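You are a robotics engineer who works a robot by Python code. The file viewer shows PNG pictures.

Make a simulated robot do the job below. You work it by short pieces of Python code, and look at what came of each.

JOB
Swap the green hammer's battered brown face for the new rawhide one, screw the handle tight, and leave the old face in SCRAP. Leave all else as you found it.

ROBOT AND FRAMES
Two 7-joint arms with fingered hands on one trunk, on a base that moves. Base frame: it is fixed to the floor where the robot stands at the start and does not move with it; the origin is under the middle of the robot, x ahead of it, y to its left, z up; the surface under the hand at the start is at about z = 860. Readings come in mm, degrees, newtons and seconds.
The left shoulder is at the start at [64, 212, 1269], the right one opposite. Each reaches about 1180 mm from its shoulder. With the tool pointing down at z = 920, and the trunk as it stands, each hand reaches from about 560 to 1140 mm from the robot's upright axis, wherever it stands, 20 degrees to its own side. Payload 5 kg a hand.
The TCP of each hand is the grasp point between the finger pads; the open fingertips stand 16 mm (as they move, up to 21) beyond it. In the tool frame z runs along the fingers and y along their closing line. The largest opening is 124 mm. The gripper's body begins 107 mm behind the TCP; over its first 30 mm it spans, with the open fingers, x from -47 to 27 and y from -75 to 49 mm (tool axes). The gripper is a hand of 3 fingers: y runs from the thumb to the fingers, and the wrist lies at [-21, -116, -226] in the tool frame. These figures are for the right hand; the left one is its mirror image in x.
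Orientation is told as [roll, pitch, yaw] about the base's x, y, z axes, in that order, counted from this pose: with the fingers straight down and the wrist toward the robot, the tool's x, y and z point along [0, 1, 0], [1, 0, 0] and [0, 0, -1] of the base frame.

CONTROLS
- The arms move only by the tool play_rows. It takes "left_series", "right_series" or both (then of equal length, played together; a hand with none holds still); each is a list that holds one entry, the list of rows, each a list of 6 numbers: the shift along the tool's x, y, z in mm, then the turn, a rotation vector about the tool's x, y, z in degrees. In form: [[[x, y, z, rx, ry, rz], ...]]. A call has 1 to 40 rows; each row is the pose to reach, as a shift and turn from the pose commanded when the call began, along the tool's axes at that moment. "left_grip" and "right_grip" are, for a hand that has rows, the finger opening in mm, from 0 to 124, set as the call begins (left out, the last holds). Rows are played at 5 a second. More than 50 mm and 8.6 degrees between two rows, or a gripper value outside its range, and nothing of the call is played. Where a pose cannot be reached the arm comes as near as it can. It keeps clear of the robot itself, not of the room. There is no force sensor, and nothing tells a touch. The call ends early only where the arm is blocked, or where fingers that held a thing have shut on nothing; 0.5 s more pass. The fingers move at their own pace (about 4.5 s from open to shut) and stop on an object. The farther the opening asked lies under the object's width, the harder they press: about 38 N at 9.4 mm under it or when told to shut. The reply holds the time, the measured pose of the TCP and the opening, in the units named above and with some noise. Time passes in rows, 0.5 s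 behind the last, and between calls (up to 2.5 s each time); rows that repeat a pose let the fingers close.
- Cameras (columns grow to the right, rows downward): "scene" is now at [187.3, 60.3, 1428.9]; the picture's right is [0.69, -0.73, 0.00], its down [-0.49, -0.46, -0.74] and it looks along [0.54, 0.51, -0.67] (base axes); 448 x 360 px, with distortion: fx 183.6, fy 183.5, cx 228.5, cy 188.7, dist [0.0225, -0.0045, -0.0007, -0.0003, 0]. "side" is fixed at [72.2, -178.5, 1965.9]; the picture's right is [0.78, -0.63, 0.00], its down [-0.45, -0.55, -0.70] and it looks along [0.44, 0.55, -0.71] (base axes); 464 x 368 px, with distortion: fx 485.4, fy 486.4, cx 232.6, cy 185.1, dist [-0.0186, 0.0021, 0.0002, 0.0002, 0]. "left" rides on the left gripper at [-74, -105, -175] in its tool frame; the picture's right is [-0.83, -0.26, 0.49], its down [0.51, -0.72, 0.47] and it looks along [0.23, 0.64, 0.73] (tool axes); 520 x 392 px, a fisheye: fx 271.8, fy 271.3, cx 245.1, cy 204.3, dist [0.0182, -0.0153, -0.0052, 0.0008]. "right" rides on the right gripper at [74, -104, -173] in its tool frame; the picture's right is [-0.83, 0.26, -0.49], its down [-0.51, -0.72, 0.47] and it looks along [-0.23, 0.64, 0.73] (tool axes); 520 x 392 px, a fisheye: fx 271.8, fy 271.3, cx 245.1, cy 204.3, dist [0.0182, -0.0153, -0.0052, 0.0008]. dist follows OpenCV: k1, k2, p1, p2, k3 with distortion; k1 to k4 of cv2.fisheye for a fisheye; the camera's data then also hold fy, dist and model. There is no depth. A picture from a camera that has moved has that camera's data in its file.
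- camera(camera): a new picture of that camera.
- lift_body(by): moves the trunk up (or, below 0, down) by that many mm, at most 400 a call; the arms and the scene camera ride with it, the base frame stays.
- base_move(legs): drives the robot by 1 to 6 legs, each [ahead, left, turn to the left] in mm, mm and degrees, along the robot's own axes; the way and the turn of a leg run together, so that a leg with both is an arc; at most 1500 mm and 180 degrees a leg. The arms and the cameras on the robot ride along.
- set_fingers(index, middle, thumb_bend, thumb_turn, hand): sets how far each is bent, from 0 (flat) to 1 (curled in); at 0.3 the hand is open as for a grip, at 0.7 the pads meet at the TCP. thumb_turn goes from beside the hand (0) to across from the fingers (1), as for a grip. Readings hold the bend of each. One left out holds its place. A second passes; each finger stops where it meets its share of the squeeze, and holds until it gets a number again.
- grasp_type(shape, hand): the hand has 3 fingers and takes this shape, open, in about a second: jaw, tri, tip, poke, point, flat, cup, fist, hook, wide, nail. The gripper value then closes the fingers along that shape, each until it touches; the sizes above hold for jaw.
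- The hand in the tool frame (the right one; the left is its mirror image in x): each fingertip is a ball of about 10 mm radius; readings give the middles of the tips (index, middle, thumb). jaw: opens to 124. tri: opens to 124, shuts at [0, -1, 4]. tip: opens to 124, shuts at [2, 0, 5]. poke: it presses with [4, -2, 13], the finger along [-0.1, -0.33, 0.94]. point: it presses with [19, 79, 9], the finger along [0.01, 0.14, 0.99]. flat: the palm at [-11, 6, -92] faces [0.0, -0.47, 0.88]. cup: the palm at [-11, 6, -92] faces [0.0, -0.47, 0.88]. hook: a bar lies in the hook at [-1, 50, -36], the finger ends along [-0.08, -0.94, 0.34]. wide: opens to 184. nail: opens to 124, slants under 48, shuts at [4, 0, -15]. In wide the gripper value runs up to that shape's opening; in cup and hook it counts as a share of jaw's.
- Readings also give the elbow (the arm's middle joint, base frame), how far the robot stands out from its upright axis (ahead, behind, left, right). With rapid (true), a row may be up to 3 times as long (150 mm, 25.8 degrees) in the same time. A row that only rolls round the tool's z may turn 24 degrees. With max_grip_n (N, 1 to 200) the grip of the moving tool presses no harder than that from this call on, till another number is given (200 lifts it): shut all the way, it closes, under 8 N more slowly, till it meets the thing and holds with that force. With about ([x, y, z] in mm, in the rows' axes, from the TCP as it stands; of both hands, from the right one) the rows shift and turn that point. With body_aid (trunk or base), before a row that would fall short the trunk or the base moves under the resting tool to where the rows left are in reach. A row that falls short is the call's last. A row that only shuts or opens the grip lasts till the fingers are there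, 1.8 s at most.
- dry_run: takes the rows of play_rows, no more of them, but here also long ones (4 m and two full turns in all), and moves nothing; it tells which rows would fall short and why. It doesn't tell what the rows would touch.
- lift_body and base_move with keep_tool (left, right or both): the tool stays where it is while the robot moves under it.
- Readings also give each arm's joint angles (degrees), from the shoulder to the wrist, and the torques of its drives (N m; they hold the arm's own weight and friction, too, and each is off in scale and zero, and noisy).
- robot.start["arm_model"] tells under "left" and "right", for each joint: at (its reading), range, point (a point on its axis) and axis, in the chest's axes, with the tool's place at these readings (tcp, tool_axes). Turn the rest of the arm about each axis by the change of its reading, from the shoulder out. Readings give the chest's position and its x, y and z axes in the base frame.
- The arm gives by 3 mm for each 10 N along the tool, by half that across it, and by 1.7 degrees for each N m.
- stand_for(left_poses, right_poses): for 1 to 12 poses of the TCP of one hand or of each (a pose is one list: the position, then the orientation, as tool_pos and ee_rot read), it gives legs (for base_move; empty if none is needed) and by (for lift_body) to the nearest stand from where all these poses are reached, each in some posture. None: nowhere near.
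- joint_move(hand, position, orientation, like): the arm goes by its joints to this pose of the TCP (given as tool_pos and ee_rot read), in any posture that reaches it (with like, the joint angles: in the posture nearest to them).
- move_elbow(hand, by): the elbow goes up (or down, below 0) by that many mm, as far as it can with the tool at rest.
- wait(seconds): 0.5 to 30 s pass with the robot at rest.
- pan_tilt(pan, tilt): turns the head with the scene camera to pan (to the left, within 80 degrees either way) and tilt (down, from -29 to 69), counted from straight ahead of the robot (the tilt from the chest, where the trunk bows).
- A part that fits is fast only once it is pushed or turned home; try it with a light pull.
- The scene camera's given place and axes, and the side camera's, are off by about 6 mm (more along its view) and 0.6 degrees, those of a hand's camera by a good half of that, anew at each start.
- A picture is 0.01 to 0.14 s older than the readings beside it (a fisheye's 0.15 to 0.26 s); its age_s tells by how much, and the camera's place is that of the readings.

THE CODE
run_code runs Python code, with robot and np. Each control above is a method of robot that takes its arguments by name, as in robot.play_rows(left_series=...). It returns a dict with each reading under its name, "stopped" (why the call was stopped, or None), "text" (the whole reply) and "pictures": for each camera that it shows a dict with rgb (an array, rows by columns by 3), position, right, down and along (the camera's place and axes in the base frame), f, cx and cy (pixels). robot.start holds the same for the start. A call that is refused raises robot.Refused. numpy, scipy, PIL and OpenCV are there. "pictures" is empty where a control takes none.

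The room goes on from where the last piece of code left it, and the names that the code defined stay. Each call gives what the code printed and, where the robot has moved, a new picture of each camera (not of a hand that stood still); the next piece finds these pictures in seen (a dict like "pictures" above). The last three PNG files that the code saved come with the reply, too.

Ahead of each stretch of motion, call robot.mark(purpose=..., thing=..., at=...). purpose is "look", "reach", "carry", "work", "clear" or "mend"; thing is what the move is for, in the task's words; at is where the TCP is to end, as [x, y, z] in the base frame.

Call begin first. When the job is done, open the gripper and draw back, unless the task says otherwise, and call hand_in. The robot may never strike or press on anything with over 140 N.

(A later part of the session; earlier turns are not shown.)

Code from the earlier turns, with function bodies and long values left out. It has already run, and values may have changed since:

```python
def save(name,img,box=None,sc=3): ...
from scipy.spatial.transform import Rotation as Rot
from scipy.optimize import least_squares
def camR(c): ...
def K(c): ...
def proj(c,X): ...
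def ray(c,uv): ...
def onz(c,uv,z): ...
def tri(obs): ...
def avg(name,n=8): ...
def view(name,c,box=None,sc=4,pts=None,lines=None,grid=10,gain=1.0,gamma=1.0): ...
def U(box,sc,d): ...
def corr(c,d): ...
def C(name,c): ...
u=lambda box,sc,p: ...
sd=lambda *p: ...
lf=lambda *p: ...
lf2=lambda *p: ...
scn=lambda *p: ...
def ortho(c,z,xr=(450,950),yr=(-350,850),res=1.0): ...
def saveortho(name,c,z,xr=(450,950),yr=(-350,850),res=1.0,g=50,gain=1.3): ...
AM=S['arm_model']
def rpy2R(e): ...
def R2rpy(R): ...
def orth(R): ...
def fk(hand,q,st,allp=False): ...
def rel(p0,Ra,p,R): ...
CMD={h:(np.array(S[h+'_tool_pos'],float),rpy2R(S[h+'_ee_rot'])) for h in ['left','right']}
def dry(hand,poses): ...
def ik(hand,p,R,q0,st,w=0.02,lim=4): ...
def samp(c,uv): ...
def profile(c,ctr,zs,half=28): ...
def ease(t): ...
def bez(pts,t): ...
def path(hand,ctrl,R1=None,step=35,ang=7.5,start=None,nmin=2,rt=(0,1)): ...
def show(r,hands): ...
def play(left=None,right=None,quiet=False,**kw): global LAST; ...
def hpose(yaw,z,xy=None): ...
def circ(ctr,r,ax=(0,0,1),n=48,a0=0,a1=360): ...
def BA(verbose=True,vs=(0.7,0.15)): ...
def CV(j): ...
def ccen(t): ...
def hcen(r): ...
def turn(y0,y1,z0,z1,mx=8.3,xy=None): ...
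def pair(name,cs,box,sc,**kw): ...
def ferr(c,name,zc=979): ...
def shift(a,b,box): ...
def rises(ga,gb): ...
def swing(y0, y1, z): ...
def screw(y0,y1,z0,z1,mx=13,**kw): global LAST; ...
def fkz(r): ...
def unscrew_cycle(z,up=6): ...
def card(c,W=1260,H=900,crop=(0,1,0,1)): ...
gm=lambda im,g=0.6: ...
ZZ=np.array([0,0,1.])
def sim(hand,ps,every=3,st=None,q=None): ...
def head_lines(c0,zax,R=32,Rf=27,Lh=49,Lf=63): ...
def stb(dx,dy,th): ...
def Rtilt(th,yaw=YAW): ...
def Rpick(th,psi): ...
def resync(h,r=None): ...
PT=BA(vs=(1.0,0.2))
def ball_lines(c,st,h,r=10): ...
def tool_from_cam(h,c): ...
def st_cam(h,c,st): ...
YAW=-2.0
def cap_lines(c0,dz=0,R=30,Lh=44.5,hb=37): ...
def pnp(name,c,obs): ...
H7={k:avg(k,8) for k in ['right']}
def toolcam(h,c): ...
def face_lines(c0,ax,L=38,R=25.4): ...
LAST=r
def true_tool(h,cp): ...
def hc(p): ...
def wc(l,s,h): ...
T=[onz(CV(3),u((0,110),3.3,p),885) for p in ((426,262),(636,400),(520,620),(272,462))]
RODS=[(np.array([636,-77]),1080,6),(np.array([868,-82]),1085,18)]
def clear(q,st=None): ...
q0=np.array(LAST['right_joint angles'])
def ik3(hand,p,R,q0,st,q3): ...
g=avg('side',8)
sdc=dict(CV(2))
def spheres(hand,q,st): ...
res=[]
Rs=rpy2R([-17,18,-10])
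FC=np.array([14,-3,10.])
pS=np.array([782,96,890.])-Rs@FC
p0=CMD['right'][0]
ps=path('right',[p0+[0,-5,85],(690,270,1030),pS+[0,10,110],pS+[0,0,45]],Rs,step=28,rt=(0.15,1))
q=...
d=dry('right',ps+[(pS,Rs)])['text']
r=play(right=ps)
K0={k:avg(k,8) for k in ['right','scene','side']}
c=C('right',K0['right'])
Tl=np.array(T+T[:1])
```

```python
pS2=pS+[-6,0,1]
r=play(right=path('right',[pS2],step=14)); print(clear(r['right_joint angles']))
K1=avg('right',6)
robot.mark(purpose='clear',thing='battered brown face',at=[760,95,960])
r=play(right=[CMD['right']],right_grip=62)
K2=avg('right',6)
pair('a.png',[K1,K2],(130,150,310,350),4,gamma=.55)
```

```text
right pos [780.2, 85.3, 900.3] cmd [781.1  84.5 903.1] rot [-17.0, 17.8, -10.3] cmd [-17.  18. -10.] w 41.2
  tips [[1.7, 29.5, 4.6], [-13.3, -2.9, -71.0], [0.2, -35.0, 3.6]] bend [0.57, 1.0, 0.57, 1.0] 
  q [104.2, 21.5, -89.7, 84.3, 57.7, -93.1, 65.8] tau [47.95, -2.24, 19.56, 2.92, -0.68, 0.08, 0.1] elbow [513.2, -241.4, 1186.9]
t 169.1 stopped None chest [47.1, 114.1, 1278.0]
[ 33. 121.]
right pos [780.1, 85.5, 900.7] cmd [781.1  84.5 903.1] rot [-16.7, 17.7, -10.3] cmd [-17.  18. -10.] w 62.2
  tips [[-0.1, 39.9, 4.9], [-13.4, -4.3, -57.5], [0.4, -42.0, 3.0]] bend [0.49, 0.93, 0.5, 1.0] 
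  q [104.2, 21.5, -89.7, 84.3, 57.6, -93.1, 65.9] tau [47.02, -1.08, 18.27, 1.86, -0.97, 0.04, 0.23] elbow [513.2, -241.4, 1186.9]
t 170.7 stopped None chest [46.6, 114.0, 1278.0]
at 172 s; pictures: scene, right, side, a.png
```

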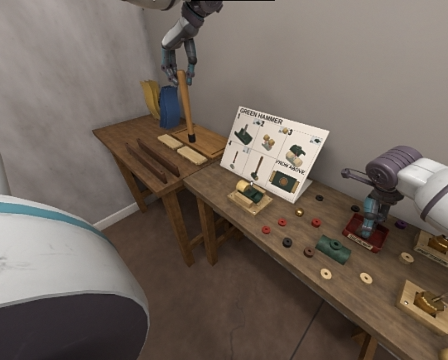

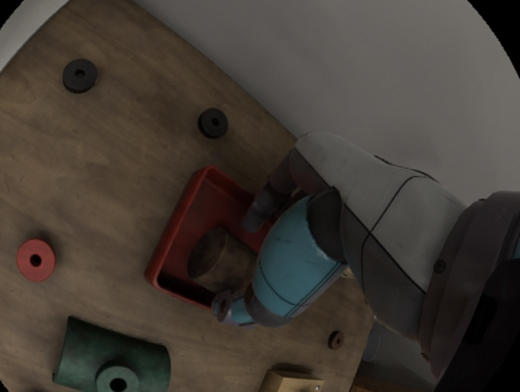

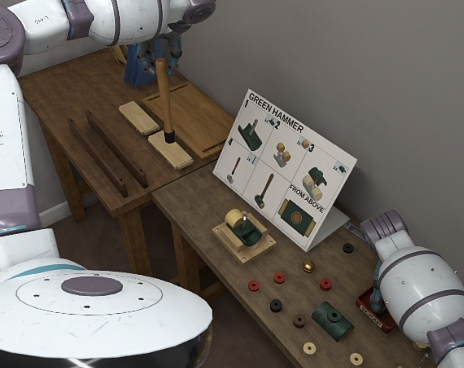

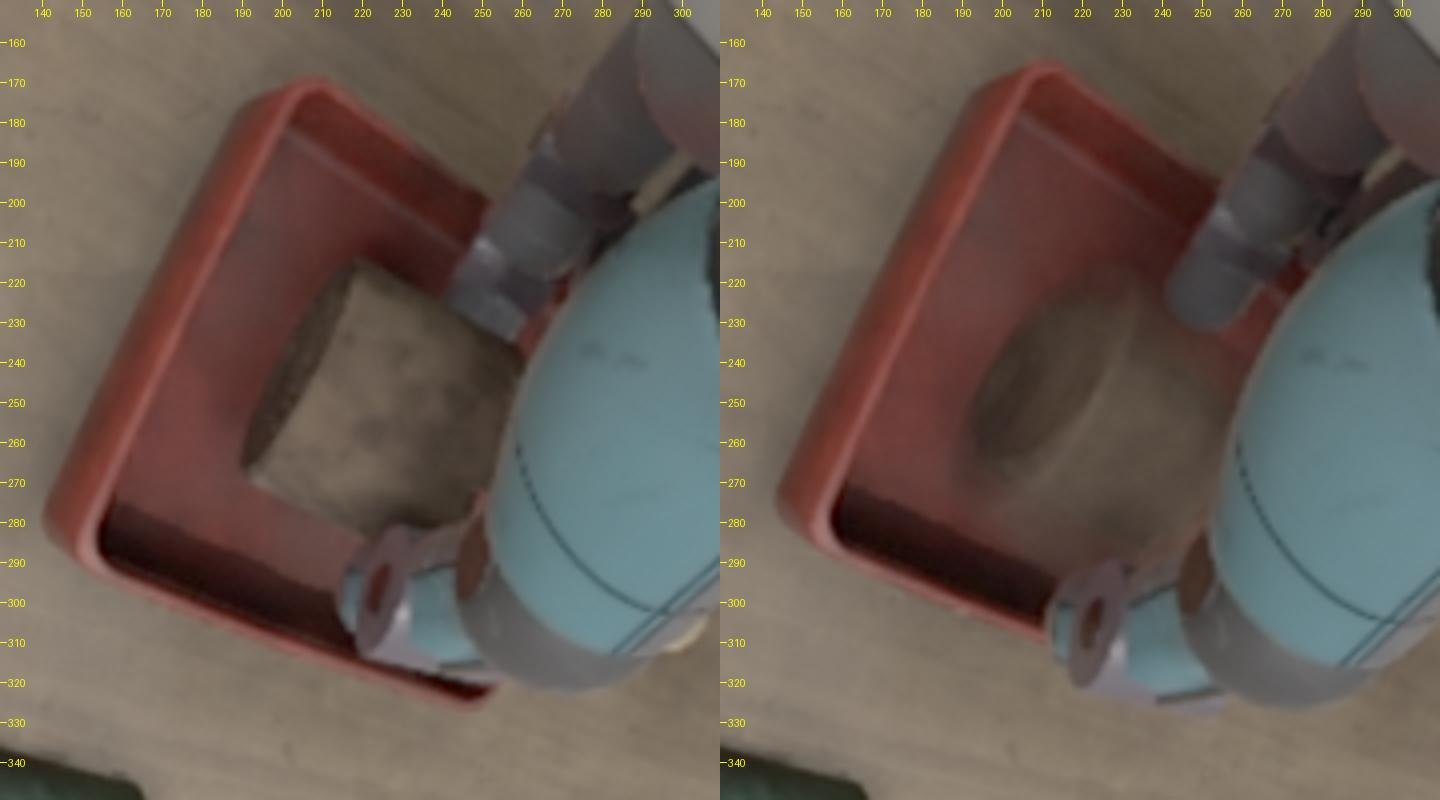

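```python
NF=np.array([549,-145,860.])
for th in (30,40):
  for psi in (-15,0,15,30):
    for q3 in (-93,-70,-50):
        q,er=ik3('right',NF+[-8,0,35],Rpick(th,psi),np.array([65,70,q3,130,-50,-40,70.]),LAST,q3); pts=fk('right',q,LAST,True)[2]
        print(th,psi,q.round(0),round(er,1),pts[3].round(0),pts[5].round(0),clear(q)[0])
for th in (30,40):
    for q3 in (-93,-70):
        q,er=ik3('right',wc(0,54,11),Rtilt(th,YAW),q0,LAST,q3); pts=fk('right',q,LAST,True)[2]; print('place',th,q.round(0),round(er,1),pts[3].round(0),pts[5].round(0),clear(q)[0])
```

```text
30 -15 [ 75.  82. -93. 141. -26. -37.  23.] 0.0 [ 142. -567. 1204.] [ 333. -209. 1026.] 130.0
30 -15 [ 53.  82. -70. 141. -23. -36.  18.] 0.0 [ 125. -566. 1186.] [ 333. -209. 1026.] 130.0
30 -15 [ 35.  80. -50. 141. -19. -34.  12.] 0.0 [ 107. -564. 1165.] [ 333. -209. 1026.] 130.0
30 0 [ 78.  86. -93. 136. -34. -14.  27.] 0.0 [ 116. -573. 1229.] [ 356. -261. 1026.] 139.0
30 0 [ 55.  86. -70. 136. -29. -14.  22.] 0.0 [ 109. -573. 1220.] [ 356. -261. 1026.] 139.0
30 0 [ 36.  85. -50. 136. -23. -13.  15.] 0.0 [ 101. -572. 1210.] [ 356. -261. 1026.] 139.0
30 15 [ 81.  87. -93. 130.  -5.   7.  -5.] 0.0 [ 111. -574. 1237.] [ 393. -305. 1026.] 144.0
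30 15 [ 58.  87. -70. 130. -14.   8.   3.] 0.0 [ 106. -574. 1230.] [ 393. -305. 1026.] 144.0
30 15 [ 39.  87. -50. 130. -23.   8.  12.] 0.0 [ 101. -574. 1223.] [ 393. -305. 1026.] 144.0
30 30 [ 84.  86. -93. 122. -22.  27.   7.] 0.0 [ 125. -572. 1233.] [ 439. -338. 1026.] 147.0
30 30 [ 62.  86. -70. 122. -26.  27.  11.] 0.0 [ 118. -572. 1222.] [ 439. -338. 1026.] 147.0
30 30 [ 43.  85. -50. 122. -30.  28.  15.] 0.0 [ 110. -571. 1209.] [ 439. -338. 1026.] 147.0
40 -15 [ 81.  83. -93. 140.  -3. -32.  13.] 0.0 [ 142. -568. 1217.] [ 357. -216. 1056.] 120.0
40 -15 [ 59.  83. -70. 140.   1. -32.   7.] 0.0 [ 129. -568. 1199.] [ 357. -216. 1056.] 120.0
40 -15 [ 41.  81. -50. 140.   5. -32.   1.] 0.0 [ 115. -566. 1179.] [ 357. -216. 1056.] 120.0
40 0 [ 83.  86. -93. 136.  21. -13. -17.] 0.0 [ 122. -573. 1233.] [ 382. -261. 1056.] 128.0
40 0 [ 61.  86. -70. 136.  27. -14. -23.] 0.0 [ 115. -573. 1223.] [ 382. -261. 1056.] 128.0
40 0 [ 42.  85. -50. 136.  32. -15. -30.] 0.0 [ 108. -572. 1212.] [ 382. -261. 1056.] 128.0
40 15 [ 86.  87. -93. 130. -63.  14.  62.] 0.0 [ 121. -573. 1237.] [ 417. -298. 1056.] 133.0
40 15 [ 64.  86. -70. 130. -66.  15.  65.] 0.0 [ 115. -573. 1228.] [ 417. -298. 1056.] 133.0
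40 15 [ 45.  86. -50. 130. -69.  17.  67.] 0.0 [ 109. -572. 1217.] [ 417. -298. 1056.] 133.0
40 30 [ 89.  85. -93. 123. -42.  30.  36.] 0.0 [ 138. -570. 1233.] [ 461. -325. 1056.] 136.0
40 30 [ 67.  84. -70. 123. -46.  32.  39.] 0.0 [ 130. -570. 1218.] [ 461. -325. 1056.] 136.0
40 30 [ 49.  83. -50. 123. -50.  34.  42.] 0.0 [ 121. -569. 1201.] [ 461. -325. 1056.] 136.0
place 30 [ 97.   9. -93. 102.  29. -69. 115.] 0.0 [ 521. -136. 1126.] [ 526.  306. 1100.] 46.0
place 30 [ 75.   6. -70. 102.  17. -79.  92.] 0.0 [ 442. -111.  974.] [ 526.  306. 1100.] 106.0
place 40 [ 94.  12. -93. 104.  22. -61. 122.] 0.0 [ 510. -166. 1104.] [ 525.  276. 1075.] 49.0
place 40 [ 73.   9. -70. 104.  16. -68.  98.] 0.0 [ 429. -141.  960.] [ 525.  276. 1075.] 115.0
at 172 s; pictures: none, as the robot has not moved
```

```python
TH=33; PSI=38
Rp=Rpick(TH,PSI); hd=np.array([np.cos(np.radians(PSI)),np.sin(np.radians(PSI)),0])
pre=NF+ZZ*35-hd*10-Rp[:,2]*62+ZZ*15
qa=np.array(LAST['right_joint angles'])
qb,_=ik3('right',pre,Rp,np.array([62,86,-70,122,-26,27,11.]),LAST,-80); print(qb,pre)
def jpath(hand,qs,pend,Rend,step=36,ang=7.8):
    # Bezier in joint space, bent so that it starts at the commanded pose and ends at (pend,Rend)
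    p0,Ra=CMD[hand]; f0=fk(hand,qs[0],LAST); f1=fk(hand,qs[-1],LAST)
    d0=p0-f0[0]; d1=np.array(pend)-f1[0]; r0=Rot.from_matrix(Ra@f0[1].T).as_rotvec(); r1=Rot.from_matrix(Rend@f1[1].T).as_rotvec()
    tt=np.linspace(0,1,300); PP=[]
    for t in tt:
        p,R=fk(hand,bez(qs,t),LAST); PP.append((p+d0*(1-t)+d1*t,Rot.from_rotvec(r0*(1-t)+r1*t).as_matrix()@R))
    ds=[max(np.linalg.norm(a[0]-b[0])/step,np.degrees(Rot.from_matrix(a[1].T@b[1]).magnitude())/ang) for a,b in zip(PP,PP[1:])]
    s=np.r_[0,np.cumsum(ds)]; n=int(np.ceil(s[-1]))+2
    v=np.minimum(1,np.minimum(np.arange(1,n+1),np.arange(n,0,-1))/3.); ss=np.cumsum(v)/v.sum()*s[-1]
    ts=np.interp(ss,s,tt); out=[]
    for t in ts:
        p,R=fk(hand,bez(qs,t),LAST); out.append((p+d0*(1-t)+d1*t,Rot.from_rotvec(r0*(1-t)+r1*t).as_matrix()@R))
    return out,[bez(qs,t) for t in ts]
def handclear(p,R):
    pts=[(p+R@np.array(v),rad) for v,rad in (((0,45,5),16),((0,-45,3),18),((0,62,-40),22),((-10,45,-90),35),((0,-55,-50),25),((0,0,10),30))]
    xy,zt,rr=RODS[0]
    return round(min(np.linalg.norm(np.r_[X[:2]-xy,max(0,X[2]-zt)])-rad-rr for X,rad in pts))
q1,_=ik3('right',np.array([775,100,1040.]),rpy2R([-12,12,-8]),qa,LAST,-88)
q2,_=ik3('right',np.array([520,90,1040.]),rpy2R([10,-5,35]),q1,LAST,-88)
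q3_,_=ik3('right',np.array([440,-130,985.]),Rpick(45,25),qb,LAST,-82)
print(q1,q2,q3_)
ps,qs=jpath('right',[qa,q1,q2,q3_,qb],pre,Rp)
for (p,R),q in zip(ps,qs): print(p.round(0),R2rpy(R).round(0),q.round(0),clear(q)[0],handclear(p,R))
print(dry('right',ps)['text'])
```

```text
[ 77.32  92.86 -80.   123.37 -27.35  41.96  14.31] [ 500.15 -183.17  943.77]
[114.28  24.27 -88.    92.49  62.83 -95.13  69.41] [109.28  55.58 -88.   139.8   57.04 -57.85  60.56] [ 85.26  97.9  -82.   141.77 -57.9   29.52  63.36]
[782.  86. 915.] [-16.  18. -10.] [105.  22. -90.  85.  58. -93.  66.] 39.0 177
[780.  87. 938.] [-15.  16.  -8.] [107.  23. -89.  88.  59. -92.  67.] 51.0 176
[775.  84. 966.] [-10.  12.  -3.] [108.  27. -89.  94.  58. -88.  67.] 62.0 167
[771.  76. 981.] [-6.  8.  2.] [109.  32. -88. 100.  55. -83.  66.] 65.0 151
[769.  67. 992.] [-3.  2.  7.] [108.  36. -88. 105.  52. -77.  66.] 67.0 134
[ 766.   58. 1002.] [-1. -4. 11.] [108.  41. -88. 110.  48. -70.  65.] 73.0 117
[ 763.   49. 1013.] [  0. -10.  15.] [107.  45. -87. 114.  43. -64.  64.] 80.0 100
[ 757.   40. 1025.] [  1. -16.  19.] [106.  49. -87. 117.  38. -58.  63.] 63.0 83
[ 750.   31. 1037.] [ -0. -22.  24.] [104.  53. -87. 120.  33. -51.  62.] 47.0 66
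[ 739.   22. 1049.] [ -2. -27.  29.] [103.  57. -86. 123.  27. -44.  61.] 35.0 48
[ 726.   13. 1060.] [ -6. -32.  36.] [101.  60. -86. 125.  22. -38.  60.] 28.0 30
[ 711.    4. 1069.] [-11. -36.  44.] [100.  64. -86. 127.  16. -31.  59.] 26.0 12
[ 693.   -5. 1076.] [-18. -39.  53.] [ 98.  68. -85. 129.  10. -25.  58.] 30.0 -4
[ 673.  -14. 1079.] [-25. -39.  62.] [ 97.  71. -85. 130.   5. -18.  56.] 36.0 -10
[ 652.  -23. 1078.] [-32. -39.  72.] [ 95.  74. -84. 131.  -1. -12.  55.] 39.0 1
[ 631.  -33. 1073.] [-39. -36.  80.] [ 93.  77. -84. 132.  -6.  -6.  53.] 47.0 -9
[ 609.  -44. 1064.] [-44. -33.  88.] [ 92.  80. -84. 133. -11.   0.  51.] 58.0 3
[ 588.  -57. 1052.] [-48. -28.  95.] [ 90.  83. -83. 133. -16.   6.  49.] 73.0 13
[ 567.  -72. 1037.] [-51. -23. 101.] [ 88.  85. -83. 133. -21.  12.  46.] 91.0 28
[ 547.  -89. 1020.] [-52. -18. 107.] [ 86.  87. -82. 133. -25.  18.  43.] 112.0 47
[ 528. -109. 1000.] [-53. -12. 112.] [ 84.  90. -82. 132. -28.  24.  39.] 135.0 69
[ 511. -132.  980.] [-53.  -7. 117.] [ 82.  91. -81. 130. -31.  30.  34.] 159.0 92
[ 498. -157.  960.] [-54.  -3. 123.] [ 80.  93. -81. 128. -32.  36.  27.] 183.0 115
[ 495. -176.  947.] [-55.  -0. 127.] [ 78.  93. -80. 125. -30.  40.  20.] 197.0 128
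[ 500. -183.  944.] [-57.   0. 128.] [ 77.  93. -80. 123. -27.  42.  14.] 200.0 128
every row is in reach
right fingertips at the last pose, as now bent (base frame): [[476.0, -145.0, 937.0], [468.0, -209.0, 982.0], [525.0, -213.0, 939.0]]
at 172 s; pictures: scene, side
```

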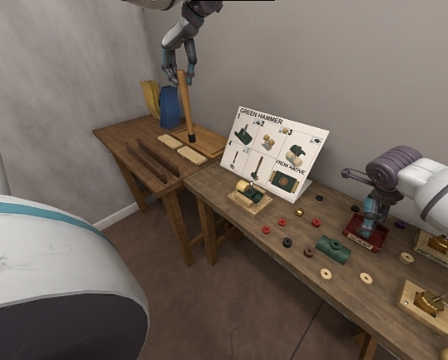

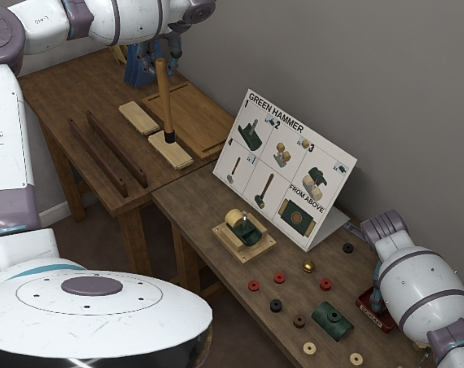

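```python
def rodgap(q):
    p,R=fk('right',q,LAST)
    sp=spheres('right',q,LAST)+[(p+R@np.array(v),rad) for v,rad in (((0,45,5),16),((0,-45,3),18),((0,62,-40),22),((-10,45,-90),35),((0,-55,-50),25),((8,0,15),32))]
    xy,zt,rr=RODS[0]
    return min(np.linalg.norm(np.r_[X[:2]-xy,max(0,X[2]-zt)])-rad-rr for X,rad in sp),p,R
def optpath(qa,qb,init,zmin,need=70,v0=None,v1=None):
    ts=np.linspace(0,1,25); rg=np.array(AM['right']['range'])
    def f(x):
        Q=[qa]+list(x.reshape(-1,7))+[qb]; qs=np.array([bez(Q,t) for t in ts]); g=[rodgap(q) for q in qs]
        P_=np.array([a[1] for a in g]); gap=np.array([a[0] for a in g])
        rot=np.array([Rot.from_matrix(a[2].T@b[2]).as_rotvec() for a,b in zip(g,g[1:])])
        nd=np.minimum(need,gap[0]+ts*250)
        res=[np.diff(P_,axis=0).ravel()*.25,np.diff(P_,2,axis=0).ravel()*.5,np.degrees(rot).ravel()*.7,np.diff(qs,axis=0).ravel()*.8,np.maximum(0,nd-gap)*3,np.maximum(0,qs[:,3]-139)*5,np.array([max(0,zmin(p,t)-p[2]) for p,t in zip(P_,ts)])*2]
        if v0 is not None: res.append(np.cross(P_[1]-P_[0],v0)*4)
        if v1 is not None: res.append(np.cross(P_[-1]-P_[-2],v1)*2)
        return np.concatenate(res)
    s=least_squares(f,np.ravel(init),max_nfev=40)
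    return [qa]+list(s.x.reshape(-1,7))+[qb]
pa=CMD['right'][0]
Q=optpath(qa,qb,[q1,q2,q3_],lambda p,t:min(pa[2]+2.2*np.linalg.norm(p[:2]-pa[:2])-4,975,pre[2]+0.4*np.linalg.norm(p[:2]-pre[:2])-2),v0=np.array([0.1,0.1,1]))
ps,qs=jpath('right',Q,pre,Rp)
for (p,R),q in zip(ps,qs): print(p.round(0),R2rpy(R).round(0),q.round(0),clear(q)[0],handclear(p,R))
print(dry('right',ps)['text'])
```

```text
[782.  85. 914.] [-17.  16.  -8.] [106.  22. -91.  86.  57. -92.  66.] 38.0 176
[784.  88. 934.] [-15.  12.  -5.] [108.  24. -93.  90.  56. -89.  67.] 49.0 175
[782.  91. 958.] [-13.   6.   0.] [111.  27. -95.  96.  53. -85.  69.] 60.0 175
[777.  97. 976.] [-9.  1.  5.] [113.  30. -96. 102.  50. -79.  71.] 67.0 169
[769. 102. 992.] [-5. -4.  9.] [113.  33. -96. 107.  46. -74.  73.] 71.0 162
[ 758.  108. 1007.] [-1. -9. 12.] [113.  37. -96. 112.  41. -68.  75.] 77.0 155
[ 744.  112. 1022.] [  3. -14.  15.] [113.  41. -96. 117.  37. -62.  77.] 86.0 146
[ 727.  113. 1038.] [  7. -19.  19.] [111.  45. -95. 121.  32. -55.  79.] 97.0 137
[ 707.  111. 1054.] [ 10. -25.  22.] [110.  49. -94. 125.  27. -48.  80.] 89.0 125
[ 683.  103. 1069.] [ 12. -30.  26.] [108.  54. -93. 128.  21. -40.  81.] 78.0 112
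[ 656.   91. 1082.] [ 12. -36.  32.] [106.  59. -92. 131.  15. -32.  81.] 71.0 99
[ 628.   73. 1088.] [  9. -40.  40.] [103.  65. -91. 134.   9. -24.  80.] 70.0 87
[ 603.   52. 1086.] [  2. -43.  49.] [101.  70. -90. 135.   3. -16.  78.] 73.0 80
[ 581.   29. 1078.] [ -6. -44.  60.] [ 98.  74. -90. 136.  -2.  -8.  75.] 80.0 78
[ 564.    6. 1067.] [-15. -43.  70.] [ 96.  78. -89. 136.  -6.  -1.  71.] 83.0 76
[ 550.  -17. 1052.] [-23. -40.  79.] [ 94.  81. -88. 136. -10.   5.  66.] 88.0 70
[ 539.  -40. 1037.] [-30. -36.  87.] [ 92.  84. -88. 135. -13.  10.  60.] 97.0 67
[ 530.  -63. 1021.] [-36. -32.  94.] [ 90.  86. -87. 134. -16.  16.  55.] 108.0 67
[ 523.  -86. 1006.] [-41. -27. 101.] [ 88.  88. -87. 132. -18.  20.  49.] 122.0 72
[ 517. -108.  991.] [-45. -21. 107.] [ 86.  90. -86. 131. -20.  25.  42.] 138.0 81
[ 512. -129.  978.] [-49. -16. 112.] [ 84.  91. -85. 129. -22.  30.  35.] 153.0 91
[ 507. -148.  965.] [-52. -11. 117.] [ 82.  92. -83. 127. -24.  34.  29.] 169.0 103
[ 504. -167.  954.] [-55.  -5. 123.] [ 80.  92. -82. 125. -26.  38.  22.] 185.0 116
[ 501. -178.  947.] [-56.  -2. 126.] [ 78.  93. -81. 124. -27.  41.  17.] 195.0 124
[ 500. -183.  944.] [-57.   0. 128.] [ 77.  93. -80. 123. -27.  42.  14.] 200.0 128
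every row is in reach
right fingertips at the last pose, as now bent (base frame): [[476.0, -145.0, 937.0], [468.0, -209.0, 982.0], [525.0, -213.0, 939.0]]
at 172 s; pictures: scene, side
```

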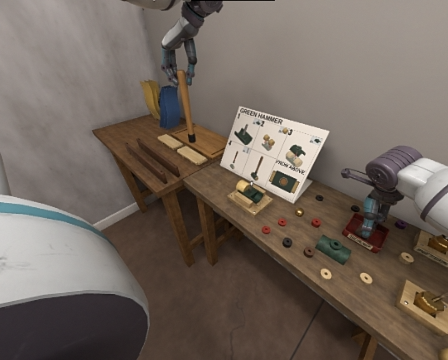

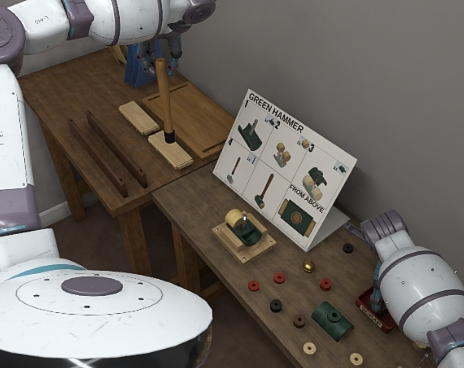

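```python
robot.mark(purpose='reach',thing='new rawhide face',at=[541,-151,895])
r=play(right=ps); print(clear(r['right_joint angles']))
M0={k:avg(k,8) for k in ['right','scene','side']}
c=C('right',M0['right'])
view('a.png',c,(100,130,340,370),5,gamma=.7,lines=face_lines(NF+ZZ*19,ZZ)+ball_lines(c,st_cam('right',M0['right'],LAST),'right'),pts=np.array(list(PT.values())))
view('b.png',M0['side'],(200,190,440,368),5,gamma=.7)
```

```text
right pos [497.0, -181.5, 940.6] cmd [ 500.1 -183.2  943.8] rot [-57.1, -0.1, 127.9] cmd [-57.   0. 128.] w 62.0
  tips [[-0.1, 41.3, 4.7], [-13.4, -4.3, -57.5], [0.4, -42.0, 3.0]] bend [0.49, 0.93, 0.5, 1.0] 
  q [102.8, 93.0, -105.1, 123.5, -28.8, 42.3, 15.4] tau [12.55, 3.62, 16.96, 3.81, 1.2, 0.32, 0.12] elbow [71.7, -576.5, 1257.7]
t 177.1 stopped None chest [47.0, 113.9, 1277.5]
[201. 393.]
at 177 s; pictures: scene, right, side, a.png, b.png
```

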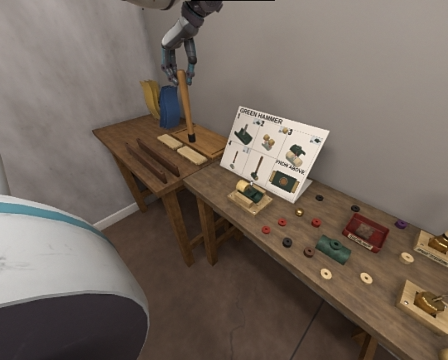

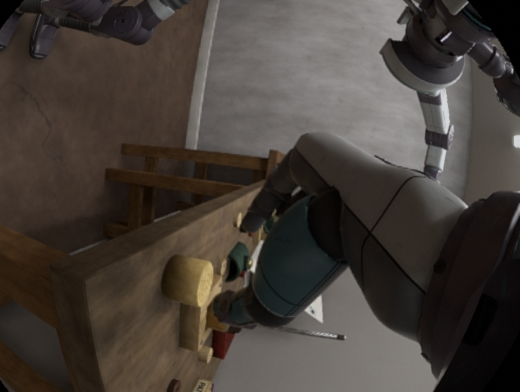

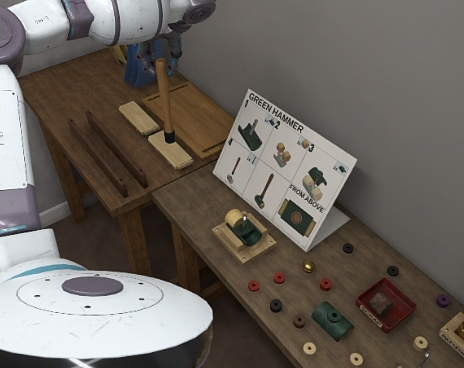

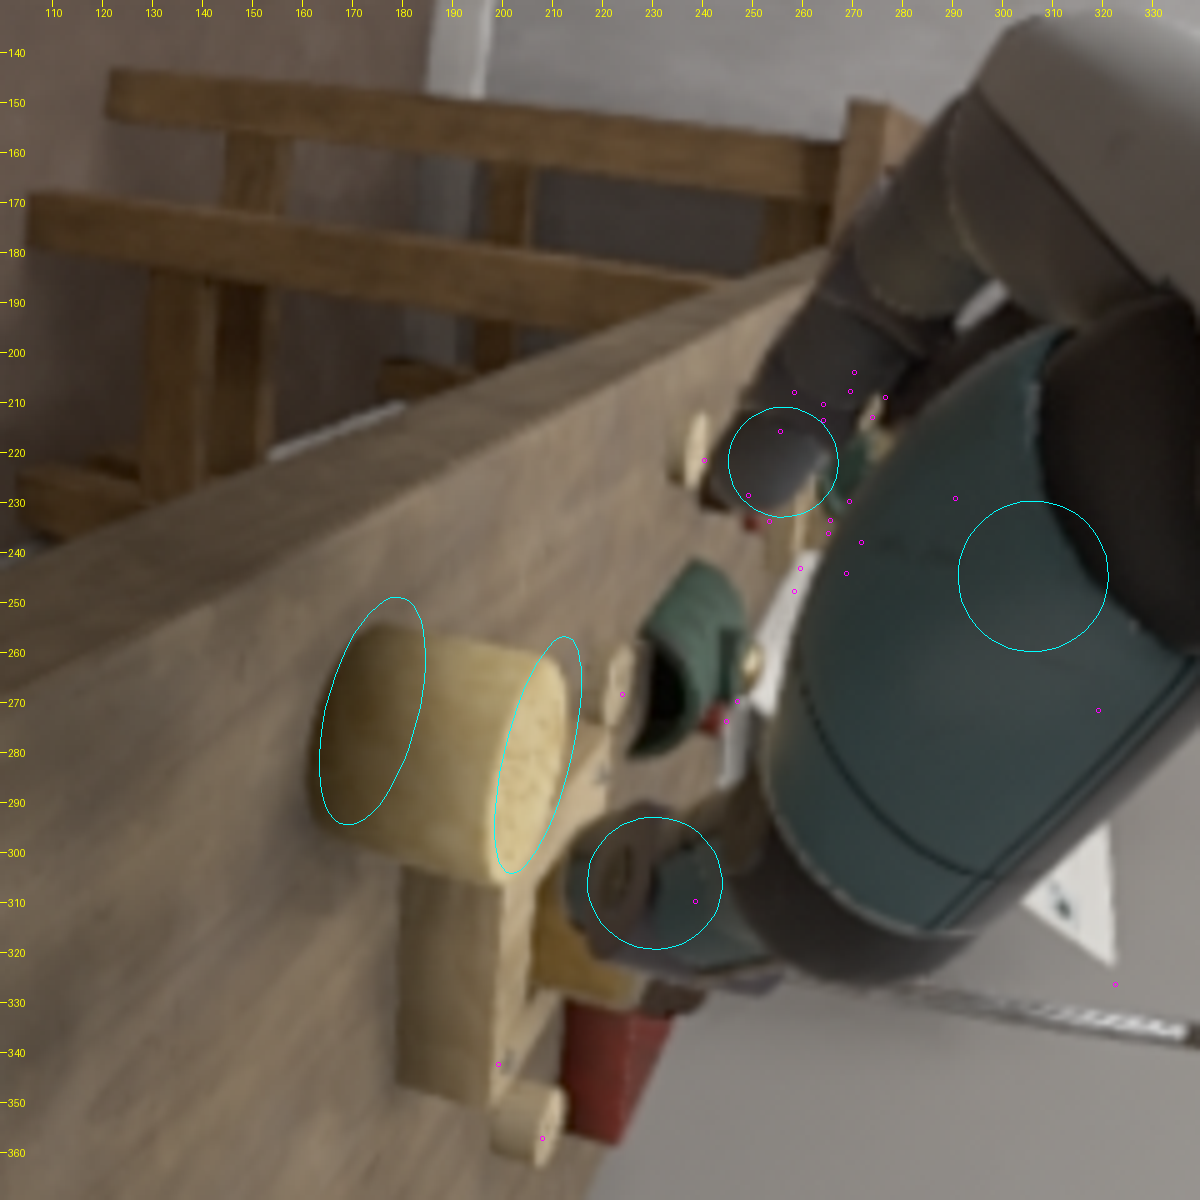

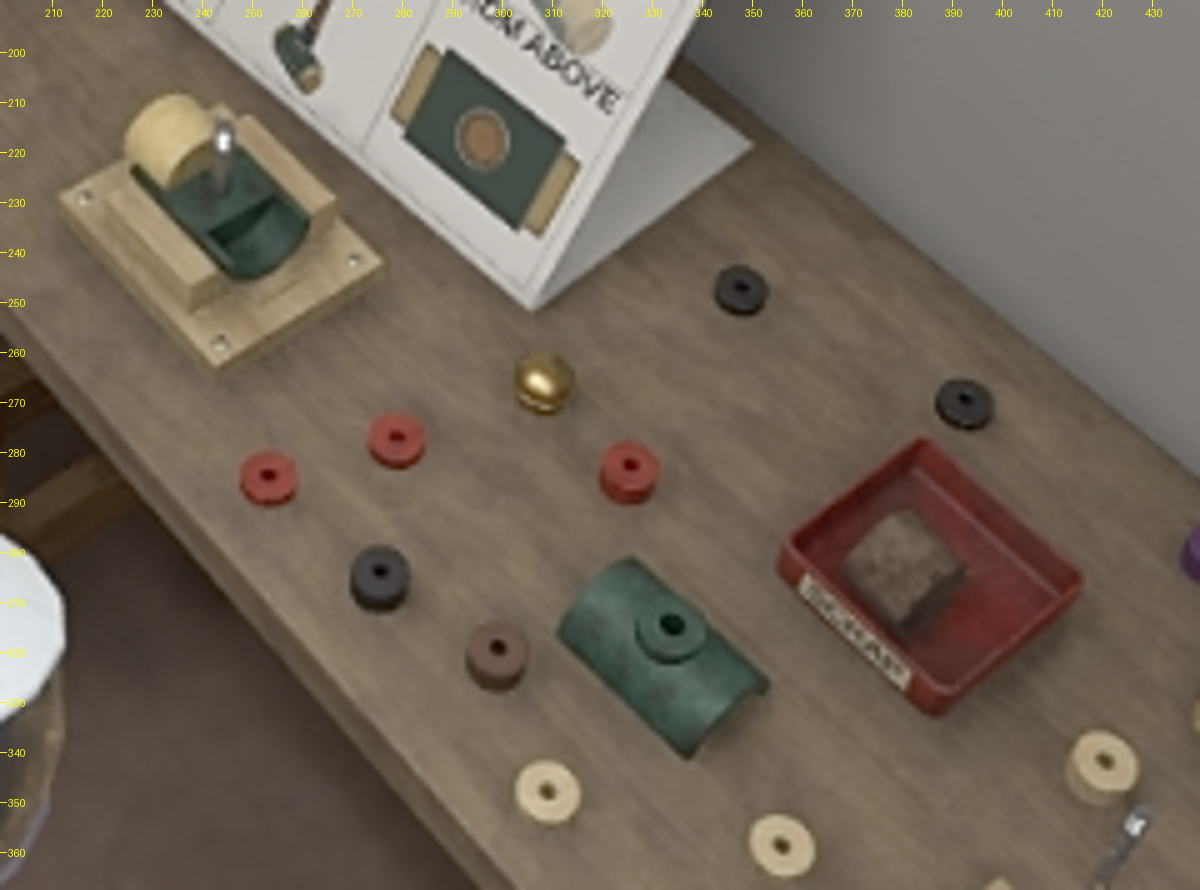

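```python
from scipy.spatial import ConvexHull
def cyl_pts(c0,ax,L=38,R=25.2,ch=1.5):
    ax=np.array(ax,float)/np.linalg.norm(ax)
    return np.concatenate([circ(np.array(c0)+ax*s,rr,ax,n=90) for s,rr in ((-L/2,R-ch),(-L/2+ch,R),(L/2-ch,R),(L/2,R-ch))])
def hull_d(c,X,uv):
    h=ConvexHull(proj(c,X)); return (np.array(uv)@h.equations[:,:2].T+h.equations[:,2]).max(1)
def hull_line(c,X):
    h=ConvexHull(proj(c,X)); return X[np.r_[h.vertices,h.vertices[0]]]
def edge_pts(c,X,chan,n=60,w=3.0):
    P_=proj(c,hull_line(c,X)); s=np.r_[0,np.cumsum(np.linalg.norm(np.diff(P_,axis=0),axis=1))]; out=[]
    for t in np.linspace(0,s[-1],n,endpoint=False):
        g=lambda t:np.array([np.interp(t%s[-1],s,P_[:,0]),np.interp(t%s[-1],s,P_[:,1])])
        p=g(t); d=g(t+1)-g(t-1); d/=np.linalg.norm(d); nn=np.array([d[1],-d[0]])
        if nn@(p-P_.mean(0))<0: nn=-nn
        ss=np.arange(-w-1,w+1,.1); v=chan(samp(c,p+ss[:,None]*nn)); gr=-(v[14:]-v[:-14]); i=np.argmax(gr)
        out.append((p+ss[i+7]*nn,gr[i]))
    return np.array([o[0] for o in out]),np.array([o[1] for o in out])
yel=lambda v:(v[:,1]-v[:,2])/(v.sum(1)+10)
cM=C('right',M0['right']); cS=CV(0)
x=np.r_[NF+ZZ*19+[2,-2,-2]]
for it in range(3):
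    e,gq=edge_pts(cM,cyl_pts(x,ZZ),yel); e=e[gq>np.percentile(gq,30)]
    s=least_squares(lambda x:np.r_[hull_d(cM,cyl_pts(x,ZZ),e)/.5,(x-NF-ZZ*19)/4],x,loss='soft_l1',diff_step=1e-4); x=s.x
print(x,np.std(s.fun[:-3])*.5, tool_from_cam('right',M0['right'])[0], fk('right',LAST['right_joint angles'],LAST)[0])
x2=NF+ZZ*19
for it in range(3):
    e2,gq=edge_pts(cS,cyl_pts(x2,ZZ),lambda v:np.log(v[:,1]+5),w=2); e2=e2[gq>np.percentile(gq,20)]
    s=least_squares(lambda x:np.r_[hull_d(cS,cyl_pts(x,ZZ),e2)/.5,(x[2]-879)/.2],x2,loss='soft_l1',diff_step=1e-4); x2=s.x
print('scene',x2)
NFc=x.copy()
view('a.png',cM,(150,240,230,320),12,gamma=.7,lines=[hull_line(cM,cyl_pts(x,ZZ)),circ(x+ZZ*19,23.7)])
```

```text
[ 550.42 -151.69  879.76] 1.1186934806237083 [ 499.26 -182.88  941.71] [ 498.51 -182.39  941.1 ]
scene [ 552.9  -146.15  878.96]
at 177 s; pictures: a.png
```

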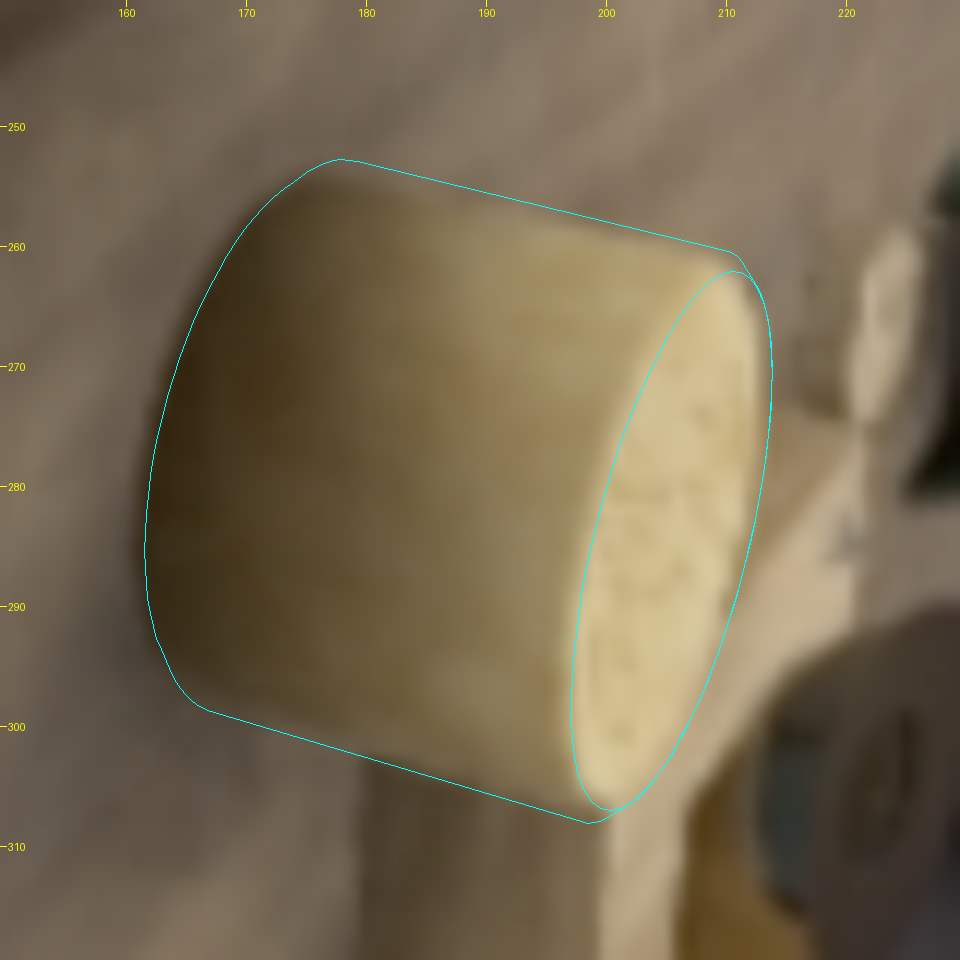

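```python
NFc=np.array([553,-147.5,878.6]); PIN=np.array([0.5,-2,4.3])
tgt=NFc+ZZ*13-hd*6.5-Rp@PIN+np.array([2,0.6,4.2]); print(tgt)
r=play(right=path('right',[tgt-hd*22+ZZ*14,tgt],step=9),right_grip=72)
M1={k:avg(k,8) for k in ['right']}
cM1=C('right',M1['right']); p,R=true_tool('right',cM1); print(p,R2rpy(R))
tips=[p+R@np.array(t) for t in LAST['right_fingertips']]
view('a.png',cM1,(170,195,300,335),8,gamma=.7,lines=[hull_line(cM1,cyl_pts(NFc,ZZ,R=24.8)),circ(NFc+ZZ*19,23.7)]+[circ(X,10,X-cM1['position']) for X in tips])
for t in tips: d=t-NFc; print(d@hd,d@R[:,1],d[2])
```

```text
[ 546.02 -151.38  898.56]
right pos [543.9, -149.8, 895.9] cmd [ 546.  -151.4  898.6] rot [-56.9, -0.3, 127.8] cmd [-57.   0. 128.] w 69.4
  tips [[0.4, 45.3, 4.5], [-13.4, -4.3, -57.5], [0.1, -47.1, 2.4]] bend [0.46, 0.93, 0.48, 1.0] 
  q [99.4, 83.7, -105.5, 118.1, -26.1, 37.0, 12.1] tau [18.13, 5.54, 17.06, 4.66, 1.09, 0.31, 0.25] elbow [145.2, -569.7, 1235.1]
t 179.6 stopped None chest [47.2, 113.9, 1277.5]
[ 543.22 -152.52  895.7 ] [-56.93  -0.46 127.95]
-7.208910627966285 47.48944791106132 14.66549984360995
-51.67614745758315 -2.1105520889386438 59.6646961819589
-8.881102139353052 -44.910552088938736 15.326980373594893
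at 180 s; pictures: scene, right, side, a.png
```

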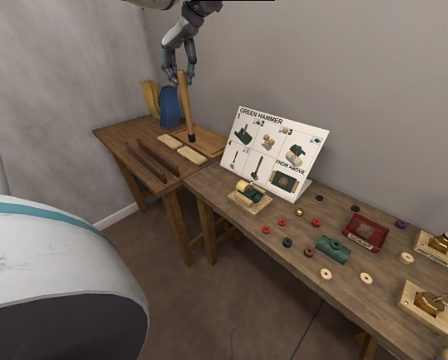

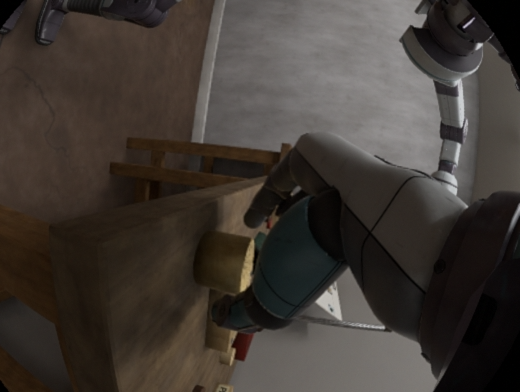

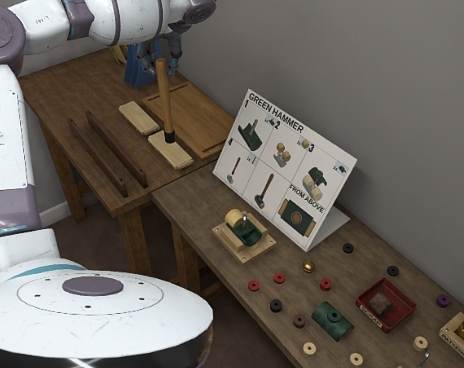

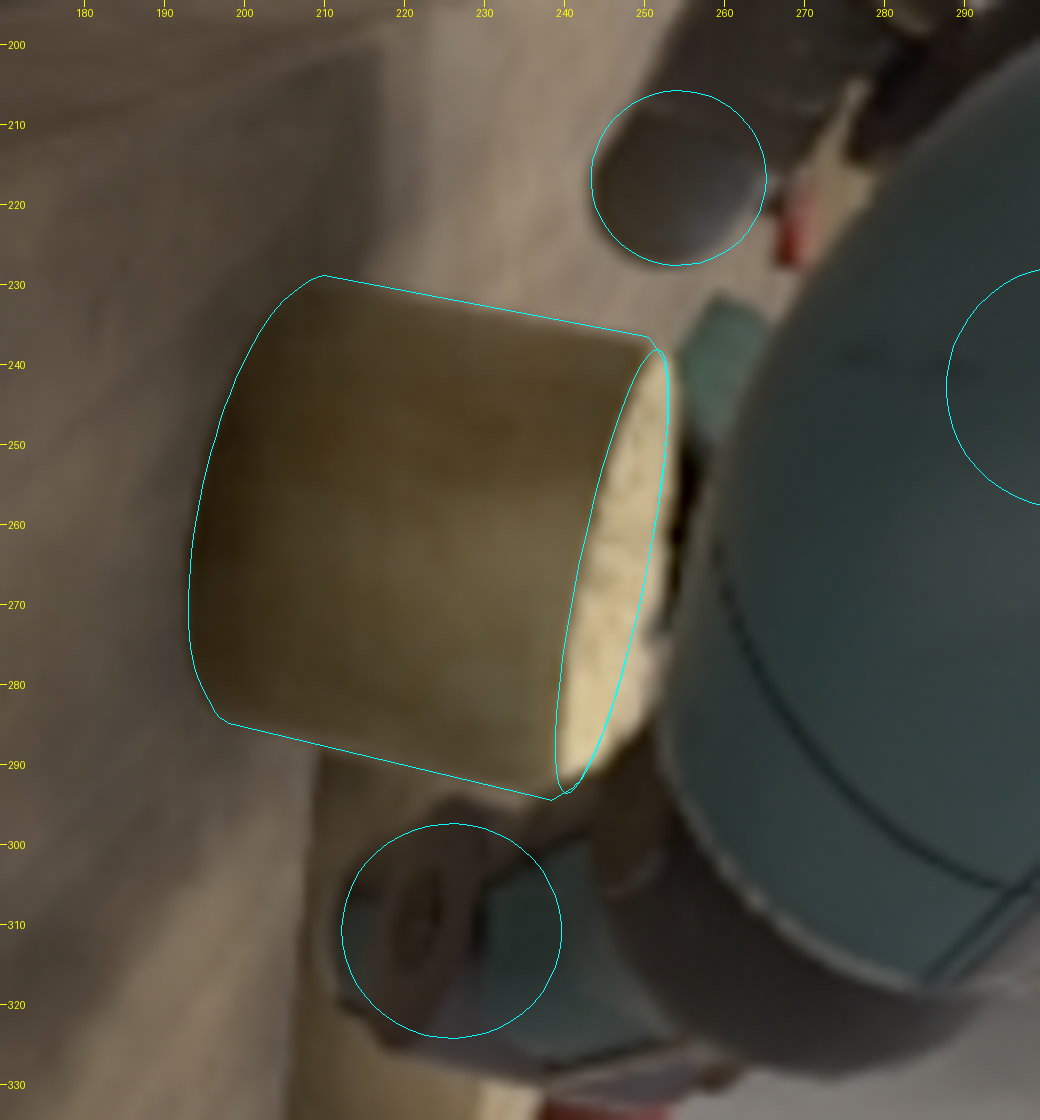

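```python
tgt2=tgt+hd*1.8-ZZ*1.3
r=play(right=[(tgt2,Rp)],quiet=True)
r=play(right=[CMD['right']],right_grip=0,max_grip_n=22)
if r['right_width']>47:
    r=play(right=[CMD['right']],right_grip=0,max_grip_n=22)
M2=avg('right',6); ST_M2=dict(LAST)
assert 38<r['right_width']<50
robot.mark(purpose='carry',thing='new rawhide face',at=[646,432,915])
r=play(right=[(tgt2+ZZ*z-hd*z*.2,Rp) for z in (3,8,15,22)])
M3=avg('right',6)
pair('a.png',[M2,M3],(160,190,300,340),5,gamma=.6)
```

```text
right pos [545.6, -148.8, 894.9] cmd [ 547.4 -150.3  897.3] rot [-56.9, -0.3, 127.8] cmd [-57.   0. 128.] w 44.6
  tips [[1.4, 30.1, 4.9], [-13.3, -4.9, -63.7], [0.3, -34.5, 3.1]] bend [0.57, 0.97, 0.55, 1.0] 
  q [99.3, 83.4, -105.5, 118.0, -26.0, 36.8, 12.0] tau [17.3, 6.54, 16.35, 4.81, 1.01, 0.5, 0.12] elbow [147.7, -568.0, 1235.6]
t 182.1 stopped None chest [47.0, 114.0, 1277.5]
right pos [542.3, -151.8, 915.5] cmd [ 544.  -153.   919.3] rot [-56.9, -0.4, 127.7] cmd [-57.   0. 128.] w 44.1
  tips [[2.2, 29.9, 4.4], [-13.2, -3.6, -70.7], [0.3, -34.5, 3.1]] bend [0.57, 1.0, 0.56, 1.0] 
  q [100.6, 85.2, -104.2, 119.6, -27.8, 38.0, 15.5] tau [17.63, 5.51, 17.55, 4.94, 1.41, 0.35, 0.1] elbow [137.9, -571.3, 1240.9]
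t 183.4 stopped None chest [47.0, 114.0, 1277.5]
at 183 s; pictures: scene, right, side, a.png
```

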